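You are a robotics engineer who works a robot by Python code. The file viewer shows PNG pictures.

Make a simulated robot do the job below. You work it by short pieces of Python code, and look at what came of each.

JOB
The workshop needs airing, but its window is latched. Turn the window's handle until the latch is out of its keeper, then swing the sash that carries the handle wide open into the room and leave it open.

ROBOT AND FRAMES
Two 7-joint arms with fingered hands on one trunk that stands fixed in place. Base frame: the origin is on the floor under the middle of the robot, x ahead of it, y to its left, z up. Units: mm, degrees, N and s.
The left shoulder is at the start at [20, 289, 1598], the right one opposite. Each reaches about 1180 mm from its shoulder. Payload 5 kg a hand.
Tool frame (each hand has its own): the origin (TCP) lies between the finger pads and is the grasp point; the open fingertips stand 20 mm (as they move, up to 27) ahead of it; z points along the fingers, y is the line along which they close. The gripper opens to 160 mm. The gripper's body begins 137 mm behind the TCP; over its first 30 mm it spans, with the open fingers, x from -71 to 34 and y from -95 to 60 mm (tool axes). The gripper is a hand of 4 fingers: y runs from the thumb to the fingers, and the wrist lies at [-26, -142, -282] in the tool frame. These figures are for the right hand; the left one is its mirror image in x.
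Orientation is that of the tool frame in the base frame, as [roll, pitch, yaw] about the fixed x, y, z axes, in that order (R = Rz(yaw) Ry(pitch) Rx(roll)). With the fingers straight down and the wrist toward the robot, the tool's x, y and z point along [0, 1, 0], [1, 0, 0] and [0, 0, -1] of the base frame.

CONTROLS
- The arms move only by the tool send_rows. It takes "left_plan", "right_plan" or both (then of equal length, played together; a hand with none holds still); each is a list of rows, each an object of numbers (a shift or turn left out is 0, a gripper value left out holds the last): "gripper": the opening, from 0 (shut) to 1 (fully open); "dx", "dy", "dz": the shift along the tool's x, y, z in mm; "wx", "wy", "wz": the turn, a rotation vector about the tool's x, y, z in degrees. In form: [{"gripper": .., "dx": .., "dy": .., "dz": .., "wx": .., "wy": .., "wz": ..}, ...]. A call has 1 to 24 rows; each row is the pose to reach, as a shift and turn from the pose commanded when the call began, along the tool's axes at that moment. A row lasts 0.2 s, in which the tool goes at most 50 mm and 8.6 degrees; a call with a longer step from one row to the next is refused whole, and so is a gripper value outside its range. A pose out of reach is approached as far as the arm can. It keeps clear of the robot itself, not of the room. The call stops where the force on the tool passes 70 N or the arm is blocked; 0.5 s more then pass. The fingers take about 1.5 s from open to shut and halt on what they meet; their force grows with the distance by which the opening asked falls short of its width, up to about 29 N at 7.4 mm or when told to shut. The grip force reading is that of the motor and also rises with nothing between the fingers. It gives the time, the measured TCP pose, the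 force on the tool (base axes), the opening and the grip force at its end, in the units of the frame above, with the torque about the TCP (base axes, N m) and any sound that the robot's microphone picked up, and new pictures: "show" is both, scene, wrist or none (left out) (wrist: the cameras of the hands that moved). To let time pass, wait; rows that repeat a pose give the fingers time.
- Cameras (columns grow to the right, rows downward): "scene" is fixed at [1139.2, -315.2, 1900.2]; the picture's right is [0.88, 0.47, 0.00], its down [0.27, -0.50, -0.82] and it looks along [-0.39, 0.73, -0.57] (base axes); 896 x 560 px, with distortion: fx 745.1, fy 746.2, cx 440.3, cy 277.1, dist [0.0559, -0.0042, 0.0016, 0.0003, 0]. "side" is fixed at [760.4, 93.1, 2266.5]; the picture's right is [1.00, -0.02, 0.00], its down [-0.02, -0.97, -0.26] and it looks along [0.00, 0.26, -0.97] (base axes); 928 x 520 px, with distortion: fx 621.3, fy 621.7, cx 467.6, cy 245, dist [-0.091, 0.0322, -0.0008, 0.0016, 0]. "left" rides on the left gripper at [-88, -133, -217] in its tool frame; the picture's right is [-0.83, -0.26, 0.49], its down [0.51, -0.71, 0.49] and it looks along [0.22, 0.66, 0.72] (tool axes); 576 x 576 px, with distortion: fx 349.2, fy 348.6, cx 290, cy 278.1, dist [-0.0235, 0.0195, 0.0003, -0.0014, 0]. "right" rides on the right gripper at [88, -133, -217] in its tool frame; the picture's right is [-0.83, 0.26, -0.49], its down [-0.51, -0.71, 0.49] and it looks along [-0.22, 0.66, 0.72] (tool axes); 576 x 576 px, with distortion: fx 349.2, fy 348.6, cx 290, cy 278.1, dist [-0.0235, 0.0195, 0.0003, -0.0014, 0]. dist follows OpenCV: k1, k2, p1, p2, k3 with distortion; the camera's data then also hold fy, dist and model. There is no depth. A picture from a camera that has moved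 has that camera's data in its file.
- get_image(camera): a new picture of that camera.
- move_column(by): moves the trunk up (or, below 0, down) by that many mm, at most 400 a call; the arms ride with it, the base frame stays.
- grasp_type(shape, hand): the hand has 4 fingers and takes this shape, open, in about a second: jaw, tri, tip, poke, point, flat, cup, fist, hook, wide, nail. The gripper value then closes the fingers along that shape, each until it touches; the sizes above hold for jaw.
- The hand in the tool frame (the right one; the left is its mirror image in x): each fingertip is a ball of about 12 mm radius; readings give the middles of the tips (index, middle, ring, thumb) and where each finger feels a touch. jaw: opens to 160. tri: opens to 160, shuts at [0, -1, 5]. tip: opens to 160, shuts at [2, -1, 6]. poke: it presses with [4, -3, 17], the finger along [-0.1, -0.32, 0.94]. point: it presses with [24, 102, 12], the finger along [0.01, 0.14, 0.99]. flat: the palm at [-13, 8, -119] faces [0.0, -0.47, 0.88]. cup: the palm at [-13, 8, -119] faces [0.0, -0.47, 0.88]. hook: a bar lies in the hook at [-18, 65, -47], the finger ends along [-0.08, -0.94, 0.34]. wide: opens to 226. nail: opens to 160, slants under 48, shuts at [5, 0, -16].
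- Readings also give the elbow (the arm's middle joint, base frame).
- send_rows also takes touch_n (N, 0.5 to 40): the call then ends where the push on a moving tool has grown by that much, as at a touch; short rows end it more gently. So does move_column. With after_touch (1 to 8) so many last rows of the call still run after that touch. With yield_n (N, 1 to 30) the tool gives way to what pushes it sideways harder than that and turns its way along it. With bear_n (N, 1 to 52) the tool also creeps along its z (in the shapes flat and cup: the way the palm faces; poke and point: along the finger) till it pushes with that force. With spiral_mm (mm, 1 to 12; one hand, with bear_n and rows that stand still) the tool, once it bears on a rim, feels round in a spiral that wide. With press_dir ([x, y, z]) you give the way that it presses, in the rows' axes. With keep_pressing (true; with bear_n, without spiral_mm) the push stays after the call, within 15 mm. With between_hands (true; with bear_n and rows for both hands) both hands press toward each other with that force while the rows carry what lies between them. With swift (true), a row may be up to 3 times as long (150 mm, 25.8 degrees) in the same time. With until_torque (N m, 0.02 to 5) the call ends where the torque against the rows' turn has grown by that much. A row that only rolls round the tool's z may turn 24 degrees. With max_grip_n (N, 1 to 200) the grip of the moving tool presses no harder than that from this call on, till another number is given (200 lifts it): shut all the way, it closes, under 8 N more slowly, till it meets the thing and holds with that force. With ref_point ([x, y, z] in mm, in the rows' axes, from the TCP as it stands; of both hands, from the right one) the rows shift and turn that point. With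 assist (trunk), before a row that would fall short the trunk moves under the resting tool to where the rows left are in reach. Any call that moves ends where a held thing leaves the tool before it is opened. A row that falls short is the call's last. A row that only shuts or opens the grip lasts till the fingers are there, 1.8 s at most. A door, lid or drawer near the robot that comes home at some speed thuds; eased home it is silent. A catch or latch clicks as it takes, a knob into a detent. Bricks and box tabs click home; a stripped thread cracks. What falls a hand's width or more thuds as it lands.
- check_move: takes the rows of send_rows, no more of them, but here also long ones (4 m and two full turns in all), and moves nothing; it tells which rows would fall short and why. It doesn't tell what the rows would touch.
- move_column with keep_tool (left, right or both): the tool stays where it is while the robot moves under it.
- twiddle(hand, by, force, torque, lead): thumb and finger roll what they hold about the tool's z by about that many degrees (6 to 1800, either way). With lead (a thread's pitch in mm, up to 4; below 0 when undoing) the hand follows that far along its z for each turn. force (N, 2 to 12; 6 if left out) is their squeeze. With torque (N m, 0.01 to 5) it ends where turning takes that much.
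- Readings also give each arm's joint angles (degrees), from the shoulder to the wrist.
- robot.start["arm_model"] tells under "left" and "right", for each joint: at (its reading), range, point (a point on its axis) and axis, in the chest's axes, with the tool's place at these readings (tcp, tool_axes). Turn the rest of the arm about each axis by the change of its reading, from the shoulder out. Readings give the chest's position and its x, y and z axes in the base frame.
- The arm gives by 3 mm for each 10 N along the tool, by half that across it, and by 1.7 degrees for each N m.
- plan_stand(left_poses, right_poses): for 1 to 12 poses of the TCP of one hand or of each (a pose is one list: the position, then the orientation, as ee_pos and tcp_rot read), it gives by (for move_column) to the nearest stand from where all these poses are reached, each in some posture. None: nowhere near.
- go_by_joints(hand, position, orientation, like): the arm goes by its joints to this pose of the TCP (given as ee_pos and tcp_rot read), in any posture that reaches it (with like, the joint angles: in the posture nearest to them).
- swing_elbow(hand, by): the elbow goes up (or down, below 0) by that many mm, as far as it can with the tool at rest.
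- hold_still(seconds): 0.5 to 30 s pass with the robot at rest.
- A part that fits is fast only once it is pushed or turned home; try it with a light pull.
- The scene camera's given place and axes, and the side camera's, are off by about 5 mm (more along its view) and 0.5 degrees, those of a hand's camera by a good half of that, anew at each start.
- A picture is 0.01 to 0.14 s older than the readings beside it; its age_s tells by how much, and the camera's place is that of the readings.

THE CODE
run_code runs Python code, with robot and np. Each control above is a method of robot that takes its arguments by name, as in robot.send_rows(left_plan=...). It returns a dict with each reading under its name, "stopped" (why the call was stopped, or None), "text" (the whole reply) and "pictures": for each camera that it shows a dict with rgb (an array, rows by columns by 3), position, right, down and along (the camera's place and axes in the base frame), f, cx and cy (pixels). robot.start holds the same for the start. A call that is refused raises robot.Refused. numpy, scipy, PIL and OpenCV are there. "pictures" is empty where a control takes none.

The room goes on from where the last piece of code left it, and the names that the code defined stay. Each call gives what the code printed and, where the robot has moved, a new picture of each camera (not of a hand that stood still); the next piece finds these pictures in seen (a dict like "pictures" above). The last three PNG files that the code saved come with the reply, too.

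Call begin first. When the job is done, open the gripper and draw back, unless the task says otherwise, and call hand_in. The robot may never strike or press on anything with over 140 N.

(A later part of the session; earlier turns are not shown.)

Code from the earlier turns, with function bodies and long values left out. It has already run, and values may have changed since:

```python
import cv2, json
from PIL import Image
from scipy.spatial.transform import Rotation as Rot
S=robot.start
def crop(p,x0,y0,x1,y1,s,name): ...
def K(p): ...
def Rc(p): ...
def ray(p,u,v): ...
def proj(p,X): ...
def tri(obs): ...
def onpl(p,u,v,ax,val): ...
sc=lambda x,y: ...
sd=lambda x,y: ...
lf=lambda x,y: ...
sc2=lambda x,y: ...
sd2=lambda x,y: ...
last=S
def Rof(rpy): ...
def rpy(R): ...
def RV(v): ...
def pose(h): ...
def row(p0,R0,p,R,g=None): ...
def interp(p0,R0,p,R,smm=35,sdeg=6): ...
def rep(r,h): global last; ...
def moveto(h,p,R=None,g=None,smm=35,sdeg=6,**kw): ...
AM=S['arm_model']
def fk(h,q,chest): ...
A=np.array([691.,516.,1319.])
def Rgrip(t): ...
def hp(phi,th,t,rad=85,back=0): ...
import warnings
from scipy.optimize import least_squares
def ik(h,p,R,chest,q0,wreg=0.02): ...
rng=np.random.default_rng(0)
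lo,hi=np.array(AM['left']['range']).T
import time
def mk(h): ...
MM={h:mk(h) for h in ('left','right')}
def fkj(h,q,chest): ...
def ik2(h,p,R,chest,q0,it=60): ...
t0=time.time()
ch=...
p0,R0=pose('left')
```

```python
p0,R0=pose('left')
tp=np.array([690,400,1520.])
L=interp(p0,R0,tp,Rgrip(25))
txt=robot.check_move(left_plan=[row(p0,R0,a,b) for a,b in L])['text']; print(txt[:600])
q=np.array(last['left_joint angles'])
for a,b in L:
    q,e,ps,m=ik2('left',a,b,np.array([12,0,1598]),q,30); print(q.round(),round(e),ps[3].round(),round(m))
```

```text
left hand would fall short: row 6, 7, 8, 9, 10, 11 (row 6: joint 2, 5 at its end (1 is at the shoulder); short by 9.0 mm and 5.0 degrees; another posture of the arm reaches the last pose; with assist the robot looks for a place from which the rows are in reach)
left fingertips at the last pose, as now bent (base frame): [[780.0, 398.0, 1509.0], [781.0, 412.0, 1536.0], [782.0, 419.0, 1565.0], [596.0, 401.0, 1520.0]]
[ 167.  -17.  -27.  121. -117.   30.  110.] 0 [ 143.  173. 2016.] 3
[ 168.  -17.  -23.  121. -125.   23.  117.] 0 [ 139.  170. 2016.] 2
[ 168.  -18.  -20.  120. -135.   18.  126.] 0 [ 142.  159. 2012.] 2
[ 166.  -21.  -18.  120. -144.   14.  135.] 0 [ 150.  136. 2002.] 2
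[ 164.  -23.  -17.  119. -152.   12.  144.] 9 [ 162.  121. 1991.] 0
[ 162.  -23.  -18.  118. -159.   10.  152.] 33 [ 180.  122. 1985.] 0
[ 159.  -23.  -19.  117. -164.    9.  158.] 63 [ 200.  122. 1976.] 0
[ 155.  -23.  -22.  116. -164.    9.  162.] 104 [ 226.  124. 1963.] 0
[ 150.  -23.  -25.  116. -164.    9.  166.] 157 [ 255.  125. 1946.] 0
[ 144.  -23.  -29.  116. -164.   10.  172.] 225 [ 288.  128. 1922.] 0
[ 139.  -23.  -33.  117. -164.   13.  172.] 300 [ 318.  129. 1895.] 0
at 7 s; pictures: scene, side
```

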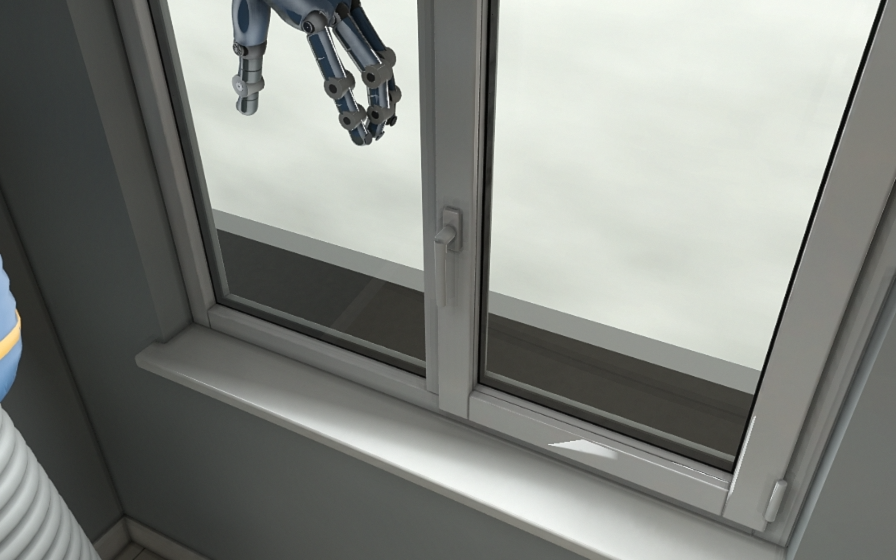

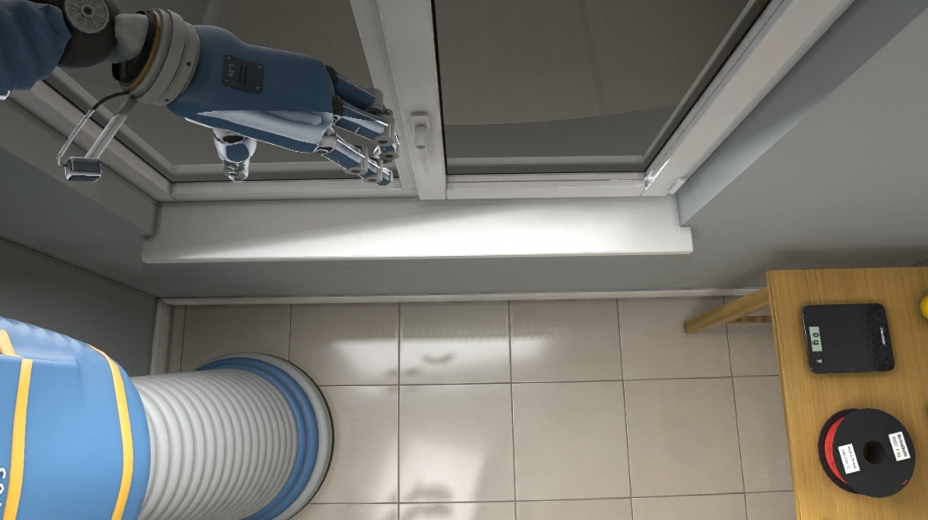

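```python
ch=np.array([10,0,1598.])
q0=np.array(last['left_joint angles'])
HP=np.array([[-11,104,17],[60,104,12],[0,-105,15],[80,117,-100],[-39,117,-100],[80,-107,-206],[-88,-133,-217]],float)
for tp in ([690,400,1520.],[690,380,1480.]):
    tp=np.array(tp)
    q1,e,ps,m=ik2('left',tp,Rgrip(25),ch,[150,-15,-10,107,-85,-45,44]); print(q1.round(),e,m,ps[3].round())
    for s in np.linspace(0,1,7):
        p,R,ps,J=fkj('left',q0+(q1-q0)*s,ch); print('  ',p.round(),'max hand y',(HP@R.T+p)[:,1].max().round(),'elbow',ps[3].round(),'wrist',ps[5].round())
```

```text
[ 147.    1.   18.  110. -102.  -67.   63.] 1.1368683772161603e-13 22.875894713403653 [ 286.  281. 1959.]
   [ 560.  392. 1548.] max hand y 472.0 elbow [ 154.  149. 2004.] wrist [ 415.  419. 1828.]
   [ 607.  416. 1506.] max hand y 473.0 elbow [ 180.  171. 2002.] wrist [ 459.  386. 1785.]
   [ 648.  428. 1480.] max hand y 479.0 elbow [ 204.  193. 1997.] wrist [ 494.  346. 1744.]
   [ 680.  430. 1469.] max hand y 475.0 elbow [ 227.  215. 1990.] wrist [ 519.  301. 1710.]
   [ 699.  424. 1473.] max hand y 463.0 elbow [ 248.  237. 1981.] wrist [ 536.  252. 1683.]
   [ 703.  413. 1491.] max hand y 449.0 elbow [ 268.  259. 1971.] wrist [ 545.  203. 1668.]
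   [ 690.  400. 1520.] max hand y 436.0 elbow [ 286.  281. 1959.] wrist [ 548.  156. 1663.]
[ 142.   -0.   20.  110. -104.  -70.   67.] 2.5421149729252077e-13 22.941000696566185 [ 314.  274. 1936.]
   [ 560.  392. 1548.] max hand y 472.0 elbow [ 154.  149. 2004.] wrist [ 415.  419. 1828.]
   [ 608.  415. 1498.] max hand y 472.0 elbow [ 185.  170. 1999.] wrist [ 463.  383. 1778.]
   [ 648.  425. 1463.] max hand y 476.0 elbow [ 214.  191. 1991.] wrist [ 500.  340. 1730.]
   [ 679.  423. 1445.] max hand y 468.0 elbow [ 242.  211. 1981.] wrist [ 525.  291. 1688.]
   [ 698.  412. 1442.] max hand y 452.0 elbow [ 268.  232. 1968.] wrist [ 540.  239. 1655.]
   [ 703.  397. 1455.] max hand y 433.0 elbow [ 292.  253. 1953.] wrist [ 547.  186. 1633.]
   [ 690.  380. 1480.] max hand y 416.0 elbow [ 314.  274. 1936.] wrist [ 548.  136. 1623.]
at 7 s; pictures: none, as the robot has not moved
```

```python
r=robot.go_by_joints(hand='left',position=[690,400,1520],orientation=list(map(float,rpy(Rgrip(25)))),like=[148,-3,13,110,-98,-62,62]); rep(r,'left')
```

```text
stop: None | pos [690.0, 400.4, 1521.5] rot [-179.9, -64.8, 90.0] F [-0.2, 0.1, 0.3] T [-0.03, 0.0, 0.0] w 159.8 gf 0.0 
   q [151.0, -6.4, 12.5, 112.2, -97.9, -59.3, 65.5] elbow [264.4, 231.0, 1968.5] chest [9.4, -4.4, 1596.7]
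at 10 s; pictures: scene, left, side
```

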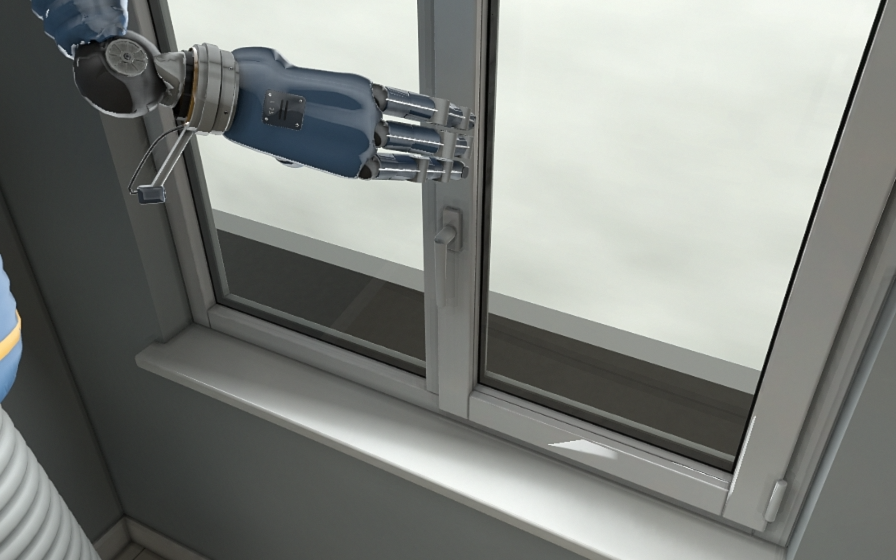

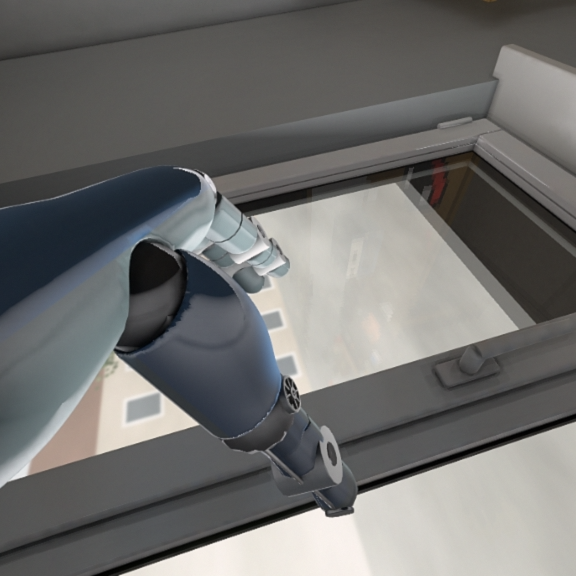

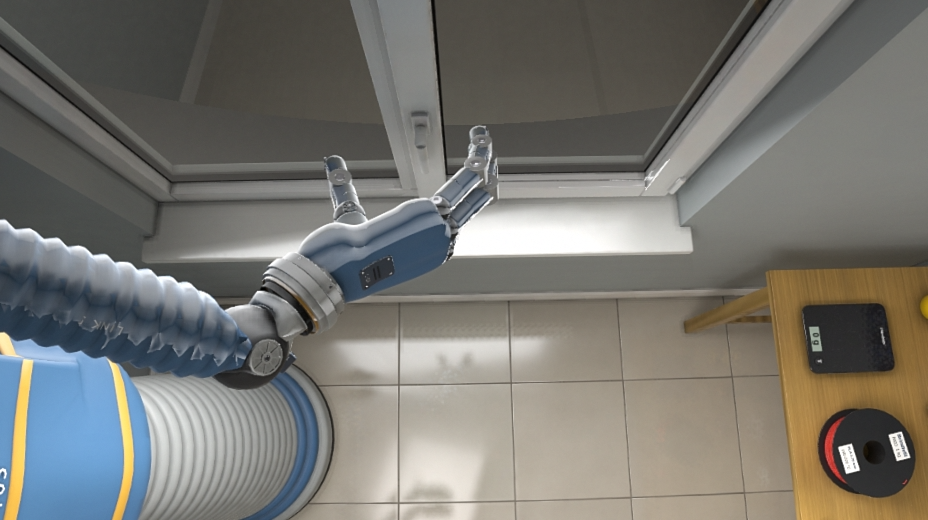

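```python
V1=dict(seen)
r=robot.move_column(by=-230); rep(r,'left')
r=robot.move_column(by=-130); rep(r,'left') if False else None
```

```text
stop: None | pos [690.0, 401.7, 1289.1] rot [-179.9, -64.8, 90.0] F [-0.4, 1.1, -0.2] T [-0.02, 0.03, 0.01] w 159.8 gf 0.0 
   q [150.8, -6.4, 12.6, 112.0, -97.9, -59.4, 65.5] elbow [264.8, 230.0, 1740.7] chest [8.8, -3.0, 1369.9]
at 16 s; pictures: scene, right, left, side
```

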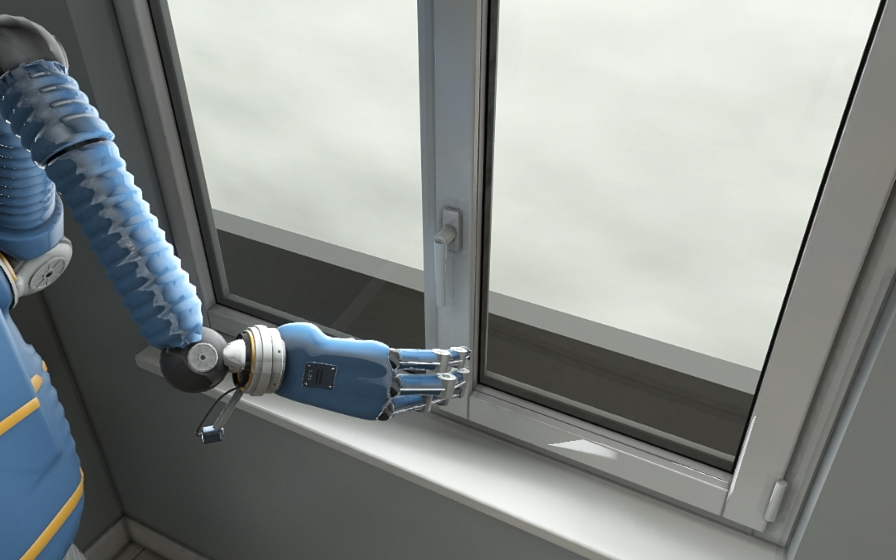

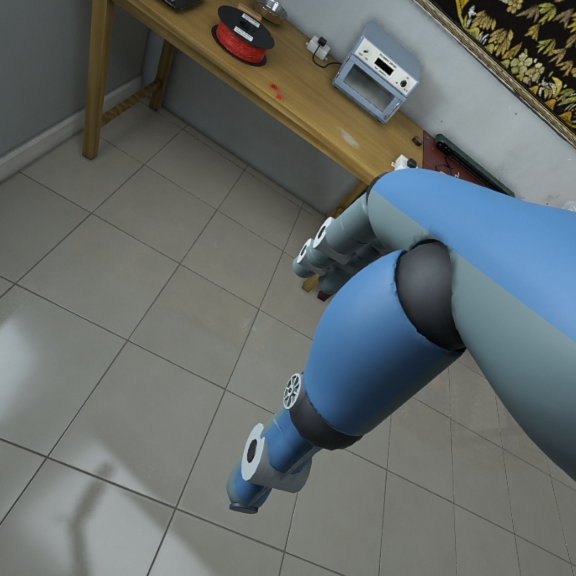

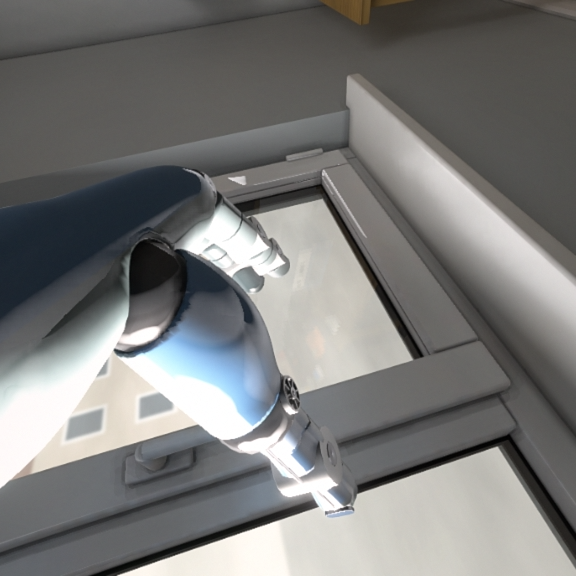

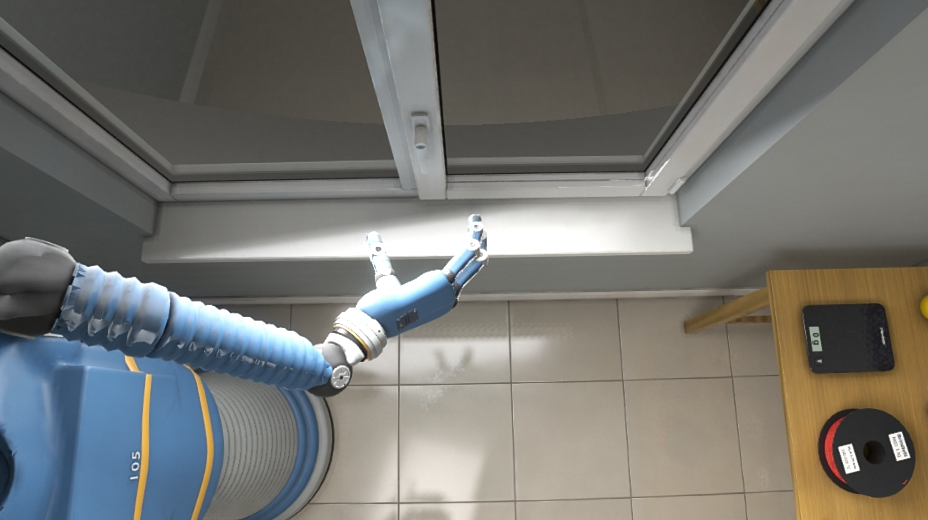

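```python
rep(r if r else robot.hold_still(seconds=0.5),'left') if True else None
V2=dict(seen)
p,R=hp(0,0,25,back=70)
r=moveto('left',p,R,g=0.6,show='both')
def overlay(p,pts,box,s,name,lines=()):
    x0,y0,x1,y1=box
    im=np.array(Image.fromarray(p['rgb']).crop(box).resize((int((x1-x0)*s),int((y1-y0)*s)),Image.BICUBIC))
    im=np.clip((im/255.)**0.75*255,0,255).astype(np.uint8).copy()
    f=lambda uv:tuple(np.round((uv-[x0,y0]+.5)*s).astype(int))
    for uv in proj(p,pts): cv2.circle(im,f(uv),4,(255,0,0),1)
    for a,b in lines:
        u=proj(p,np.linspace(a,b,12))
        for i in range(11): cv2.line(im,f(u[i]),f(u[i+1]),(0,255,0),1)
    Image.fromarray(im).save(name)
V3=r['pictures']
pts=[A,A+[0,0,-124],A+[0,38,0]]
overlay(V3['left'],pts,(220,330,440,500),4.5,'a.png')
overlay(V1['left'],pts,(410,300,550,410),7,'b.png')
overlay(V2['left'],pts,(105,400,245,510),7,'c.png')
```

```text
stop: None | pos [689.1, 399.8, 1161.0] rot [-179.9, -64.8, 90.0] F [0.0, -0.4, -0.4] T [0.02, 0.01, -0.01] w 159.8 gf 0.0 
   q [150.9, -6.3, 12.6, 111.8, -97.7, -59.3, 65.0] elbow [267.0, 232.8, 1608.9] chest [8.3, -1.7, 1237.8]
stop: None | pos [692.8, 453.6, 1262.1] rot [-179.5, -65.1, 89.6] F [-0.9, 0.3, 0.4] T [0.01, -0.05, 0.01] w 94.9 gf 0.1 
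   q [159.5, -0.4, 9.9, 109.2, -95.3, -56.4, 50.8] elbow [210.5, 279.7, 1644.5] chest [8.6, -1.5, 1237.4]
   > left joints allow a turn about the tool's z of: [140.0, -160.0]
at 18 s; pictures: scene, left, side, a.png, b.png, c.png
```

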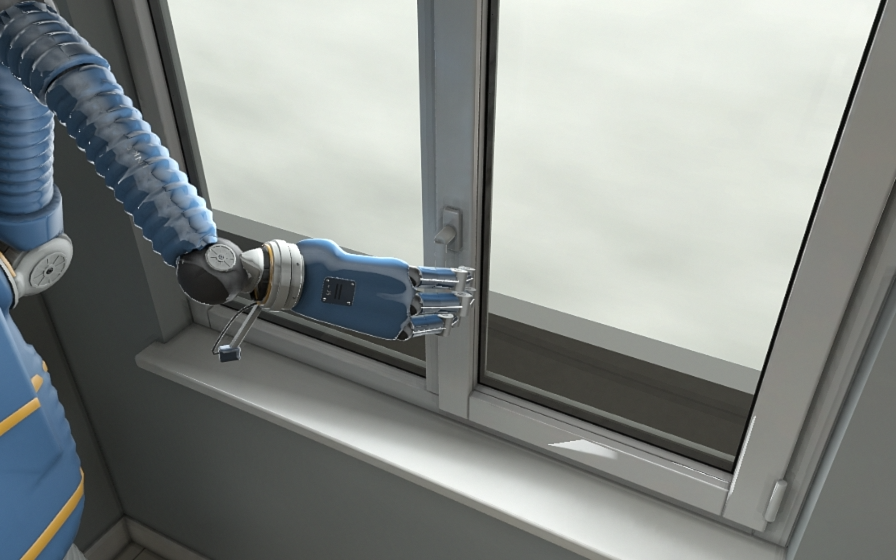

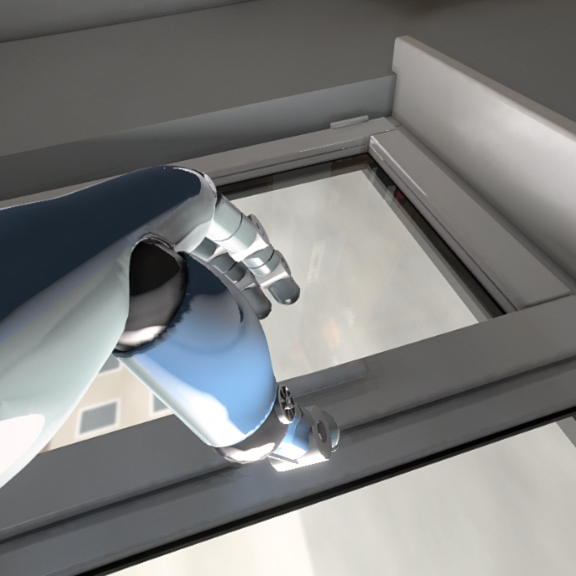

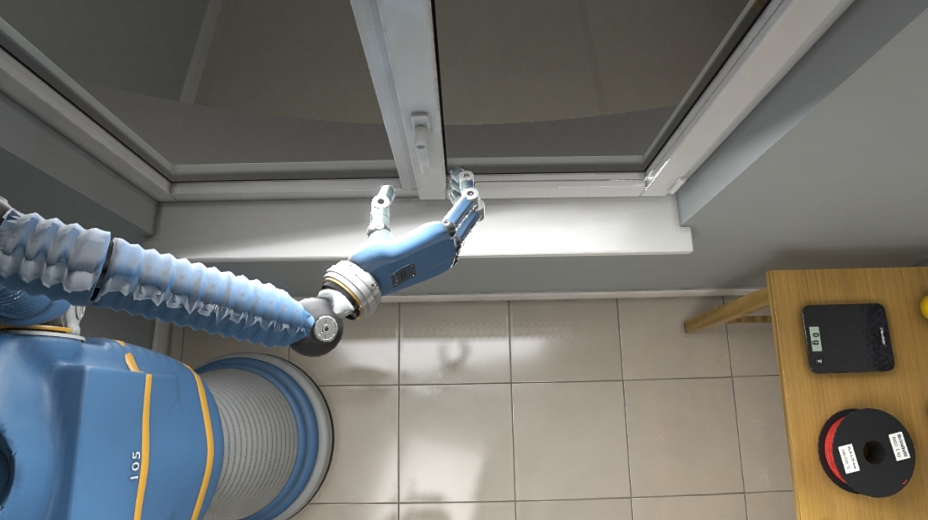

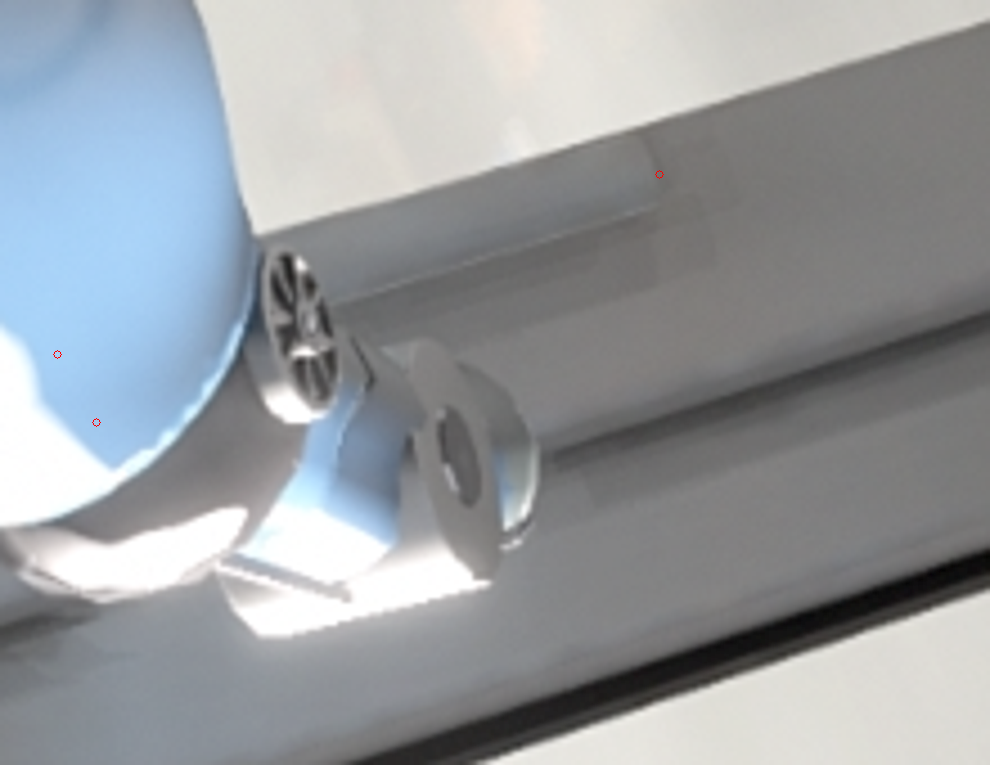

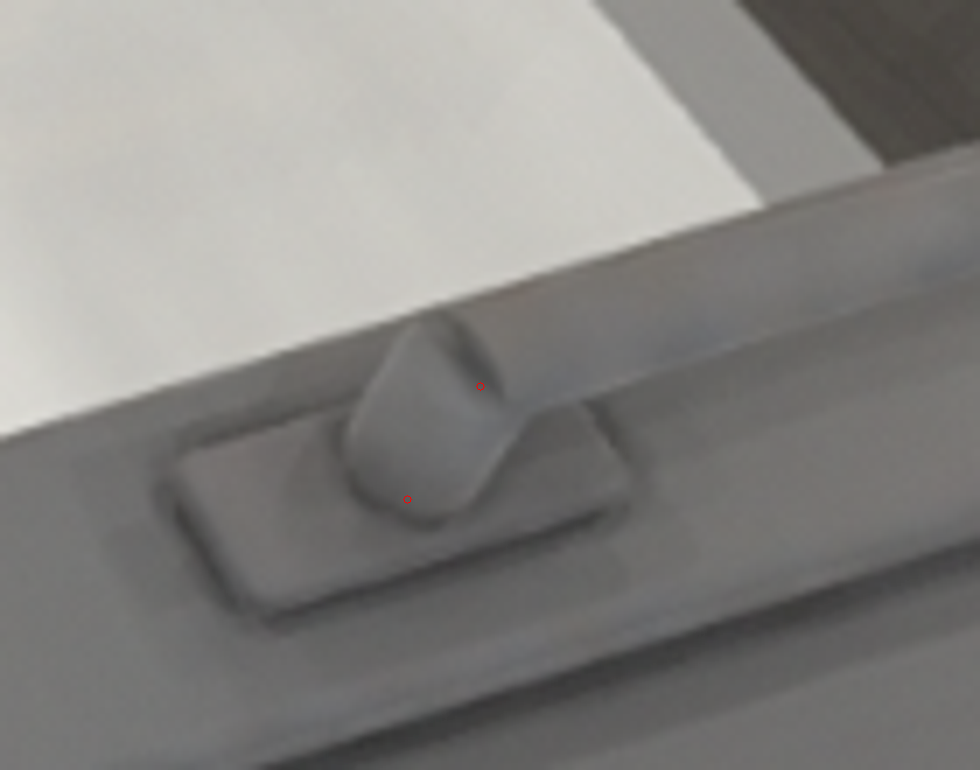

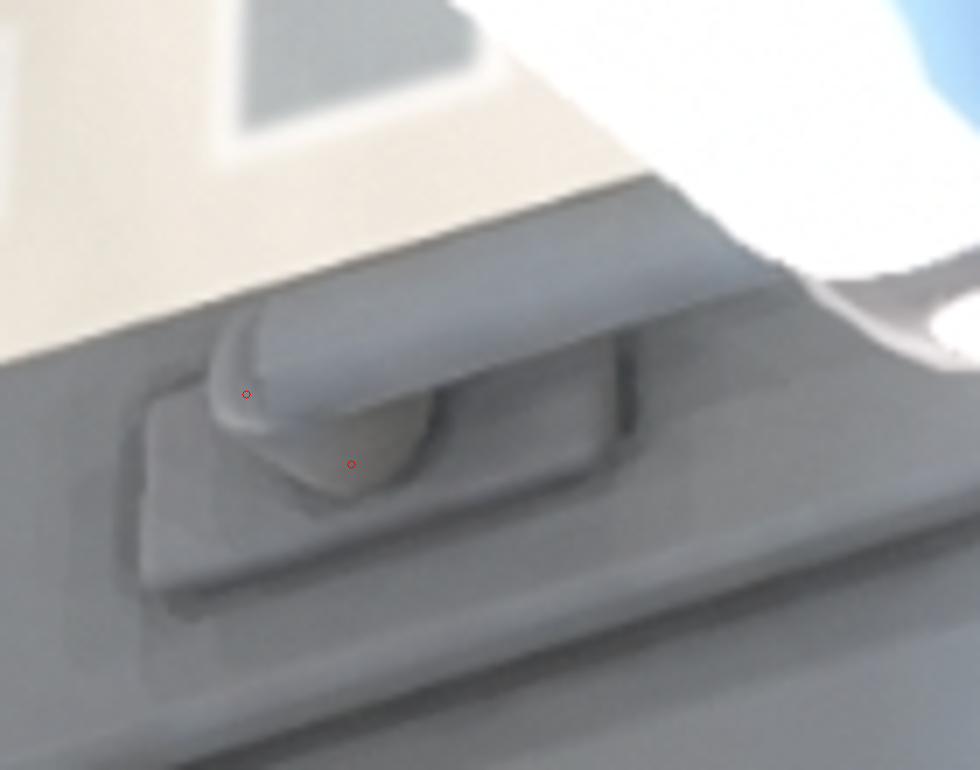

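```python
v1=lambda x,y:(V1['left'],410+x/7-.5,300+y/7-.5)
v2=lambda x,y:(V2['left'],105+x/7-.5,400+y/7-.5)
v3=lambda x,y:(V3['left'],220+x/4.5-.5,330+y/4.5-.5)
print('lever top',tri([v1(472,365),v2(255,368)]),tri([v1(472,365),v2(255,368),sc(240,365),sd(285,398),lf(403,535)]))
print('plate TL',tri([v1(260,603),v2(145,578)]),'TR',tri([v1(175,465),v2(148,403)]),'BL',tri([v1(630,490),v2(610,440)]))
print('neck base',tri([v1(415,460),v2(365,425)]))
print('lever end',tri([v3(648,168),sc(250,755),sd(315,580),lf(568,745)]))
print(last['left_fingertips'])
```

```text
lever top (array([ 694.4,  516.2, 1317.9]), [0.2, 0.2]) (array([ 693.3,  514.5, 1318.6]), [0.8, 1.4, 2.0, 4.5, 2.9])
plate TL (array([ 683.9,  556.5, 1349.7]), [0.8, 0.8]) TR (array([ 709. ,  555.9, 1350.4]), [0.3, 0.3]) BL (array([ 683.7,  557.7, 1281.8]), [0.8, 0.8])
neck base (array([ 695.2,  550.7, 1315.7]), [0.4, 0.4])
lever end (array([ 692.8,  518.8, 1195.8]), [1.2, 2.6, 4.5, 2.0])
[[-9.7, 58.8, 6.0], [20.3, 61.1, 6.3], [48.3, 61.1, -0.2], [0.3, -59.8, 5.4]]
at 18 s; pictures: none, as the robot has not moved
```

```python
A=np.array([694.,516.,1317.]); RAD=86
p,R=hp(0,0,25,rad=RAD,back=0)
r=moveto('left',p,R,g=0.45,smm=12,touch_n=6,show='both')
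V4=r['pictures']
overlay(V4['left'],[A,A+[0,0,-122]],(200,240,420,460),4,'a.png')
overlay(V4['side'],[A,A+[0,0,-122]],(350,90,490,230),6,'b.png')
```

```text
stop: None | pos [693.2, 515.2, 1232.5] rot [-179.5, -65.2, 89.7] F [0.4, -0.1, -0.8] T [-0.02, 0.02, 0.03] w 72.2 gf 0.0 
   q [157.5, 2.9, 4.4, 111.4, -103.7, -53.3, 56.1] elbow [225.0, 306.1, 1639.2] chest [8.0, -1.9, 1236.2]
   > left joints allow a turn about the tool's z of: [190.0, -180.0]
Traceback (most recent call last):
  File "code14", line 7, in <module>
    overlay(V4['side'],[A,A+[0,0,-122]],(350,90,490,230),6,'b.png')
            ~~^^^^^^^^
KeyError: 'side'
at 22 s; pictures: scene, left, side, a.png
```

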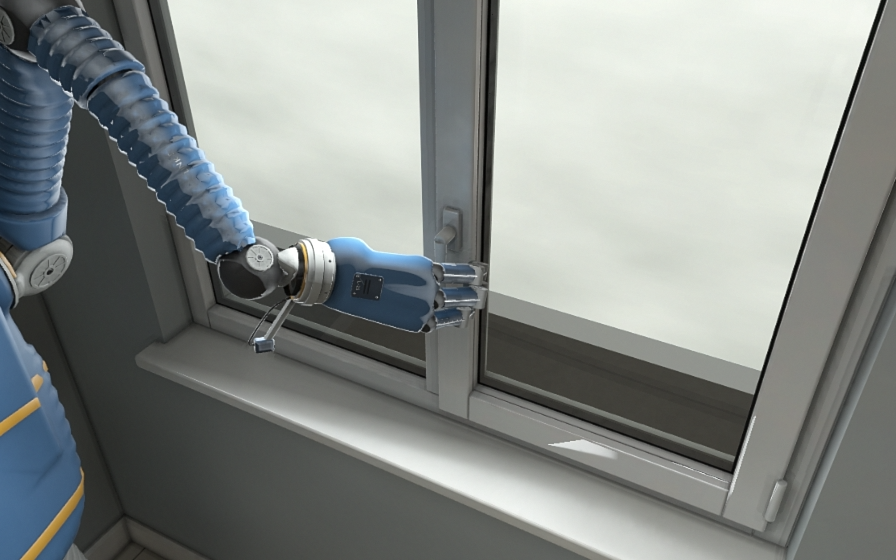

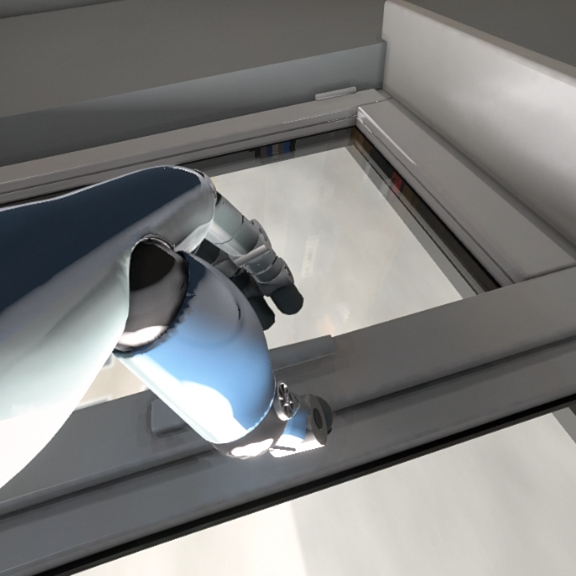

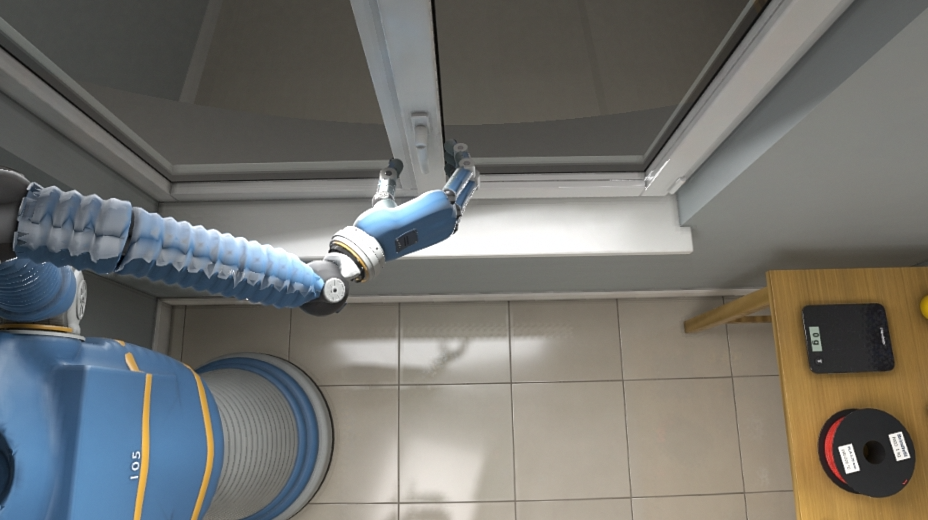

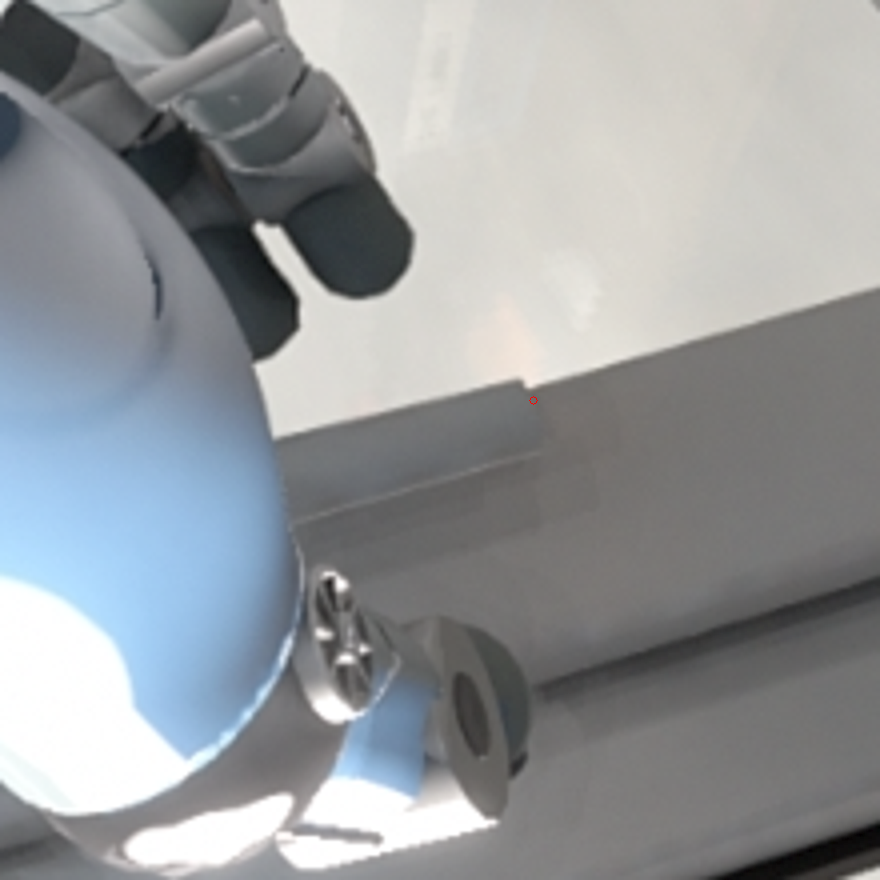

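```python
r=robot.send_rows(left_plan=[dict(gripper=0.2)]); rep(r,'left')
r=robot.send_rows(left_plan=[dict(gripper=0.0)]*3); rep(r,'left'); print(r['left_fingertips'])
print(r['text'])
p0,R0=pose('left')
print(robot.check_move(left_plan=[row(p0,R0,*hp(a,0,25,RAD)) for a in (15,30,45,60,75,90)]+[row(p0,R0,*hp(90,b,25,RAD)) for b in (5,10,15,20,25)])['text'][:700])
```

```text
stop: None | pos [693.3, 515.0, 1232.6] rot [-179.8, -65.2, 89.9] F [0.6, 0.1, -0.3] T [0.0, -0.01, -0.04] w 33.9 gf 0.1 
   q [157.5, 2.9, 4.4, 111.4, -103.7, -53.3, 56.1] elbow [225.0, 306.1, 1639.2] chest [8.0, -1.9, 1236.2]
   > left joints allow a turn about the tool's z of: [190.0, -180.0]
stop: None | pos [694.4, 515.1, 1231.3] rot [179.5, -65.1, 90.5] F [2.5, -0.1, 0.6] T [-0.17, 0.1, -0.06] w 9.3 gf 28.6 
   q [157.6, 3.0, 4.4, 111.7, -104.3, -53.2, 56.7] elbow [220.7, 312.4, 1639.9] chest [8.2, -1.8, 1236.2]
   > left_touch: [[-8.3, 9.0, 9.2], [17.8, 8.7, 3.5], [44.9, 4.8, -7.4], [0.5, -9.0, 5.6]]
   > left joints allow a turn about the tool's z of: [190.0, -180.0]
[[-11.2, 15.9, 6.4], [18.1, 17.9, 6.3], [49.0, 10.1, 1.5], [-0.3, -19.0, 3.8]]
clock: 25.3
left_ee_pos: [694.4, 515.1, 1231.3]
left_tcp_rot: [179.5, -65.1, 90.5]
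left_contact_force: [2.5, -0.1, 0.6]
left_mean force: [1.42, 0.12, 0.27]
left_wrist_torque: [-0.17, 0.1, -0.06]
left_gripper_width: 9.3
left_finger_force: 28.6
left_shape: jaw
left_fingertips: [[-11.2, 15.9, 6.4], [18.1, 17.9, 6.3], [49.0, 10.1, 1.5], [-0.3, -19.0, 3.8]]
left_touch: [[-8.3, 9.0, 9.2], [17.8, 8.7, 3.5], [44.9, 4.8, -7.4], [0.5, -9.0, 5.6]]
left_joint angles: [157.6, 3.0, 4.4, 111.7, -104.3, -53.2, 56.7]
left_elbow: [220.7, 312.4, 1639.9]
right_ee_pos: [555.2, -404.9, 1077.4]
right_tcp_rot: [-179.8, 0.0, 90.0]
right_contact_force: [-0.9, 0.2, -0.2]
right_mean force: [-0.08, -0.07, -0.09]
right_wrist_torque: [-0.03, 0.0, 0.0]
right_gripper_width: 159.9
right_finger_force: 0.0
right_shape: jaw
right_fingertips: [[11.6, 90.9, 5.4], [-19.1, 92.0, 6.4], [-48.2, 93.5, 0.0], [-0.2, -92.3, 2.8]]
right_joint angles: [170.8, 62.7, 15.7, 130.0, 82.8, 52.4, -122.7]
right_elbow: [85.6, -680.2, 1443.9]
left joints allow a turn about the tool's z of: [190.0, -180.0]
trunk travel left (down, up): [-240.0, 450.0]
chest position: [8.2, -1.8, 1236.2]
chest axes: [[1.0, 0.0001, -0.0061], [-0.0001, 1.0, 0.0016], [0.0061, -0.0016, 1.0]]
every row is in reach
left fingertips at the last pose, as now bent (base frame): [[847.0, 338.0, 1334.0], [817.0, 337.0, 1335.0], [787.0, 332.0, 1329.0], [836.0, 335.0, 1299.0]]
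at 25 s; pictures: scene, left, side
```

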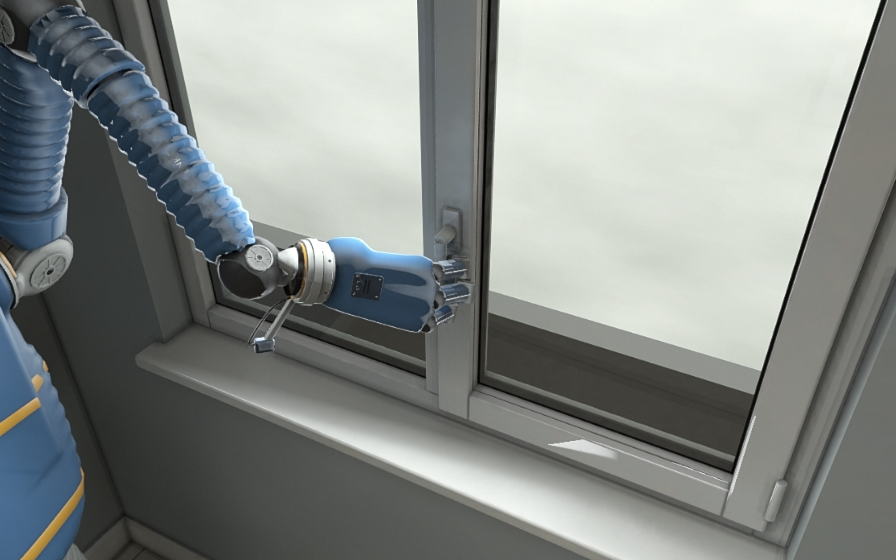

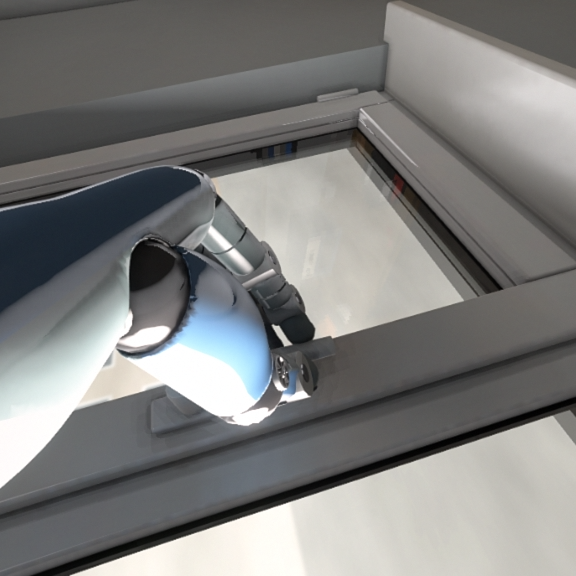

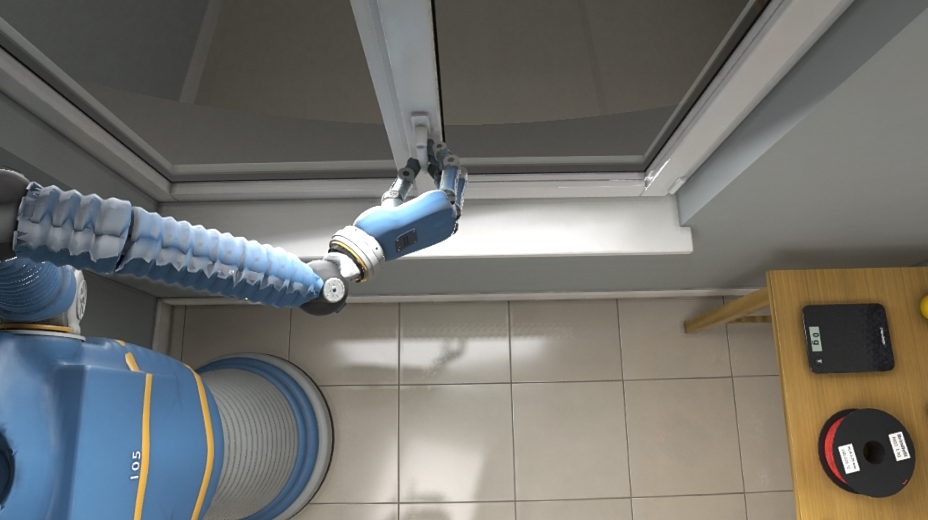

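```python
r=robot.send_rows(left_plan=[dict(gripper=0.2)]*2); rep(r,'left')
A=np.array([694.,520.,1317.]); RAD=88
r=moveto('left',*hp(0,0,25,RAD),smm=3)
r=robot.send_rows(left_plan=[dict(gripper=0.0)]*3); rep(r,'left'); print(r['left_fingertips'])
cmd=hp(0,0,25,RAD)
def follow(L,**kw):
    global cmd
    r=robot.send_rows(left_plan=[row(*cmd,a,b) for a,b in L],**kw); rep(r,'left')
    cmd=L[-1] if not r['stopped'] else pose('left')
    p,R=pose('left'); print('   err',(p-L[-1][0]).round(1),Rot.from_matrix(R@L[-1][1].T).as_rotvec(degrees=True).round(1),'tips',r['left_fingertips'])
    return r
r=follow([hp(a,0,25,RAD) for a in (2,4,6,8,10)],touch_n=18)
```

```text
stop: None | pos [693.9, 515.1, 1231.2] rot [180.0, -65.2, 89.9] F [-1.1, -0.4, 0.5] T [-0.01, 0.02, -0.02] w 32.0 gf 0.1 
   q [157.6, 3.0, 4.4, 111.7, -104.3, -53.2, 56.7] elbow [220.7, 312.4, 1639.9] chest [8.0, -1.9, 1236.2]
   > left joints allow a turn about the tool's z of: [190.0, -180.0]
stop: None | pos [693.9, 520.0, 1230.6] rot [179.9, -65.2, 90.0] F [-0.2, 0.0, -0.3] T [-0.02, 0.0, 0.02] w 32.0 gf 0.0 
   q [157.5, 3.2, 4.0, 111.8, -104.9, -53.0, 57.1] elbow [224.0, 314.0, 1636.7] chest [8.0, -1.7, 1236.2]
   > left joints allow a turn about the tool's z of: [190.0, -180.0]
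stop: None | pos [693.8, 520.0, 1230.3] rot [179.7, -65.1, 90.1] F [0.1, 1.0, 0.4] T [-0.12, -0.01, -0.03] w 9.9 gf 29.5 
   q [157.5, 3.3, 4.0, 111.9, -105.0, -52.9, 57.2] elbow [221.8, 313.6, 1639.6] chest [8.0, -1.8, 1236.2]
   > left_touch: [[-9.9, 8.4, 6.5], [16.6, 6.5, -0.5], -, [0.0, -8.8, 2.9]]
   > left joints allow a turn about the tool's z of: [190.0, -180.0]
[[-9.4, 17.5, 7.1], [19.8, 14.9, 6.2], [49.1, 11.5, 0.3], [-0.1, -18.1, 3.7]]
stop: stopped in row 5 (left hand): the force on the tool changed by as much as was asked; the commanded pose now lies on the row's line, as far along as the tool got | pos [696.4, 519.8, 1228.6] rot [167.0, -63.8, 102.4] F [-9.4, -0.4, 2.9] T [-0.04, 0.02, 0.1] w 9.8 gf 28.7 
   q [157.0, 2.7, 3.5, 113.3, -109.5, -54.6, 66.3] elbow [227.3, 306.9, 1637.4] chest [5.5, -2.5, 1237.3]
   > left_touch: [[-9.0, 3.9, 5.8], [16.8, 6.1, -0.5], -, [-0.3, -10.6, 4.1]]
   > left joints allow a turn about the tool's z of: [200.0, -160.0]
   > stopped in row 5 (left hand): the force on the tool changed by as much as was asked; the commanded pose now lies on the row's line, as far along as the tool got
   err [-12.9  -0.2  -1.7] [-0.6  4.3  0.6] tips [[-11.0, 13.6, 5.9], [19.7, 14.5, 6.7], [49.1, 11.5, 0.3], [1.4, -21.2, 3.8]]
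at 31 s; pictures: scene, left, side
```

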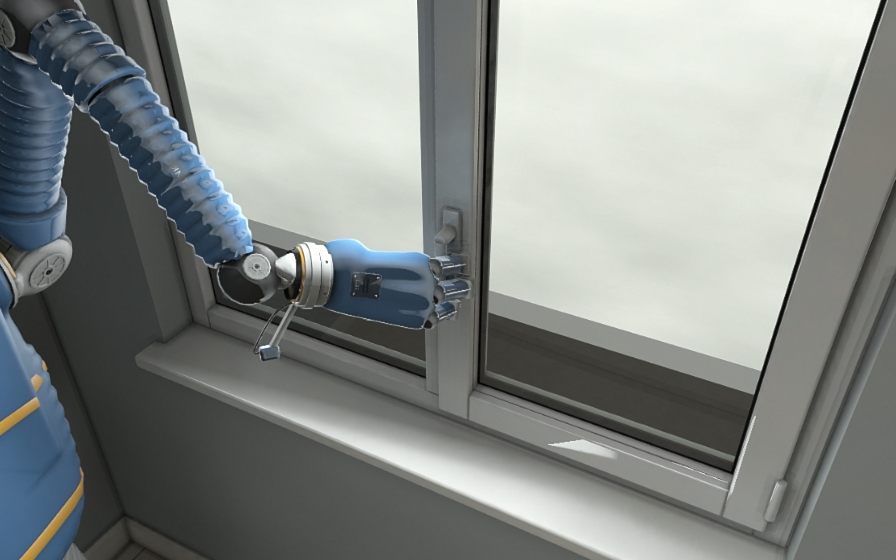

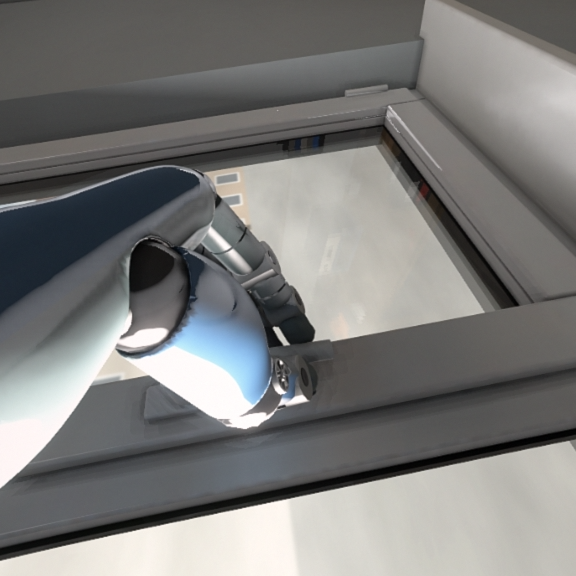

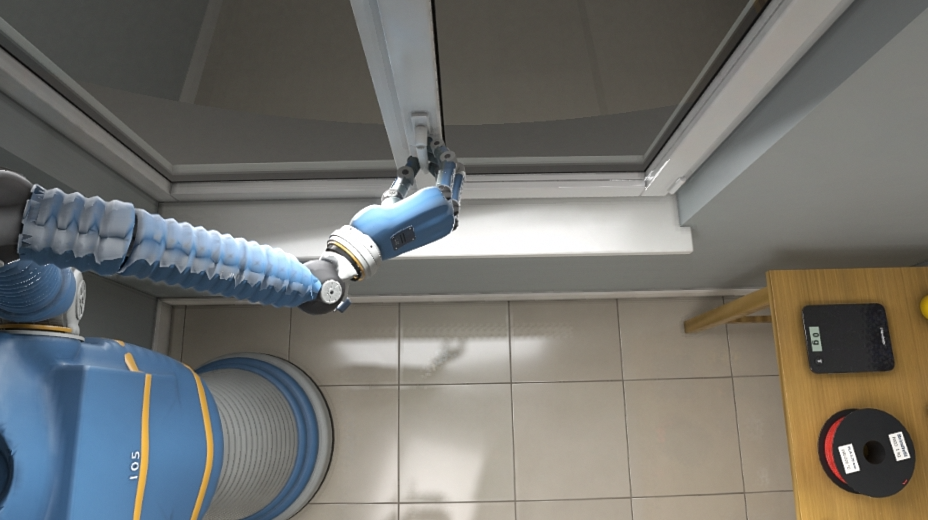

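```python
r=follow([hp(2,0,25,RAD),hp(0,0,25,RAD),hp(0,0,25,RAD)])
r=follow([hp(a,0,25,RAD) for a in (-2,-4,-6,-8,-10,-12)],touch_n=18)
```

```text
stop: None | pos [695.2, 519.6, 1229.7] rot [178.6, -65.2, 91.0] F [0.2, 1.4, 2.4] T [-0.15, -0.24, -0.04] w 9.9 gf 29.0 
   q [157.4, 2.7, 3.5, 111.8, -105.2, -52.3, 58.0] elbow [224.6, 305.6, 1637.6] chest [7.2, -2.1, 1238.2]
   > left_touch: [[-10.8, 7.1, 6.6], [17.0, 5.3, -0.4], -, [-1.0, -10.2, 4.6]]
   > left joints allow a turn about the tool's z of: [190.0, -180.0]
   err [ 1.2 -0.4  0.7] [ 0.2 -0.6 -0.3] tips [[-11.5, 16.1, 5.5], [19.6, 12.4, 6.4], [49.1, 11.5, 0.3], [0.0, -19.6, 4.2]]
stop: stopped in row 6 (left hand): the force on the tool changed by as much as was asked; the commanded pose now lies on the row's line, as far along as the tool got | pos [692.1, 517.4, 1231.9] rot [-168.0, -64.0, 77.9] F [5.1, 0.4, 1.1] T [-0.17, -0.18, -0.11] w 8.1 gf 29.3 
   q [158.2, 3.2, 3.8, 109.8, -98.6, -50.0, 47.1] elbow [218.0, 311.4, 1638.6] chest [7.4, -1.9, 1238.1]
   > left_touch: [[-11.0, 12.7, 8.5], [15.8, 7.6, 2.1], -, [-0.4, -5.6, 3.9]]
   > left joints allow a turn about the tool's z of: [180.0, -190.0]
   > stopped in row 6 (left hand): the force on the tool changed by as much as was asked; the commanded pose now lies on the row's line, as far along as the tool got
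   err [16.4 -2.6  1. ] [-0.6 -6.8 -1.2] tips [[-10.8, 22.0, 7.1], [19.2, 16.1, 6.3], [49.1, 11.5, 0.3], [-1.6, -15.7, 4.1]]
at 34 s; pictures: scene, left, side
```

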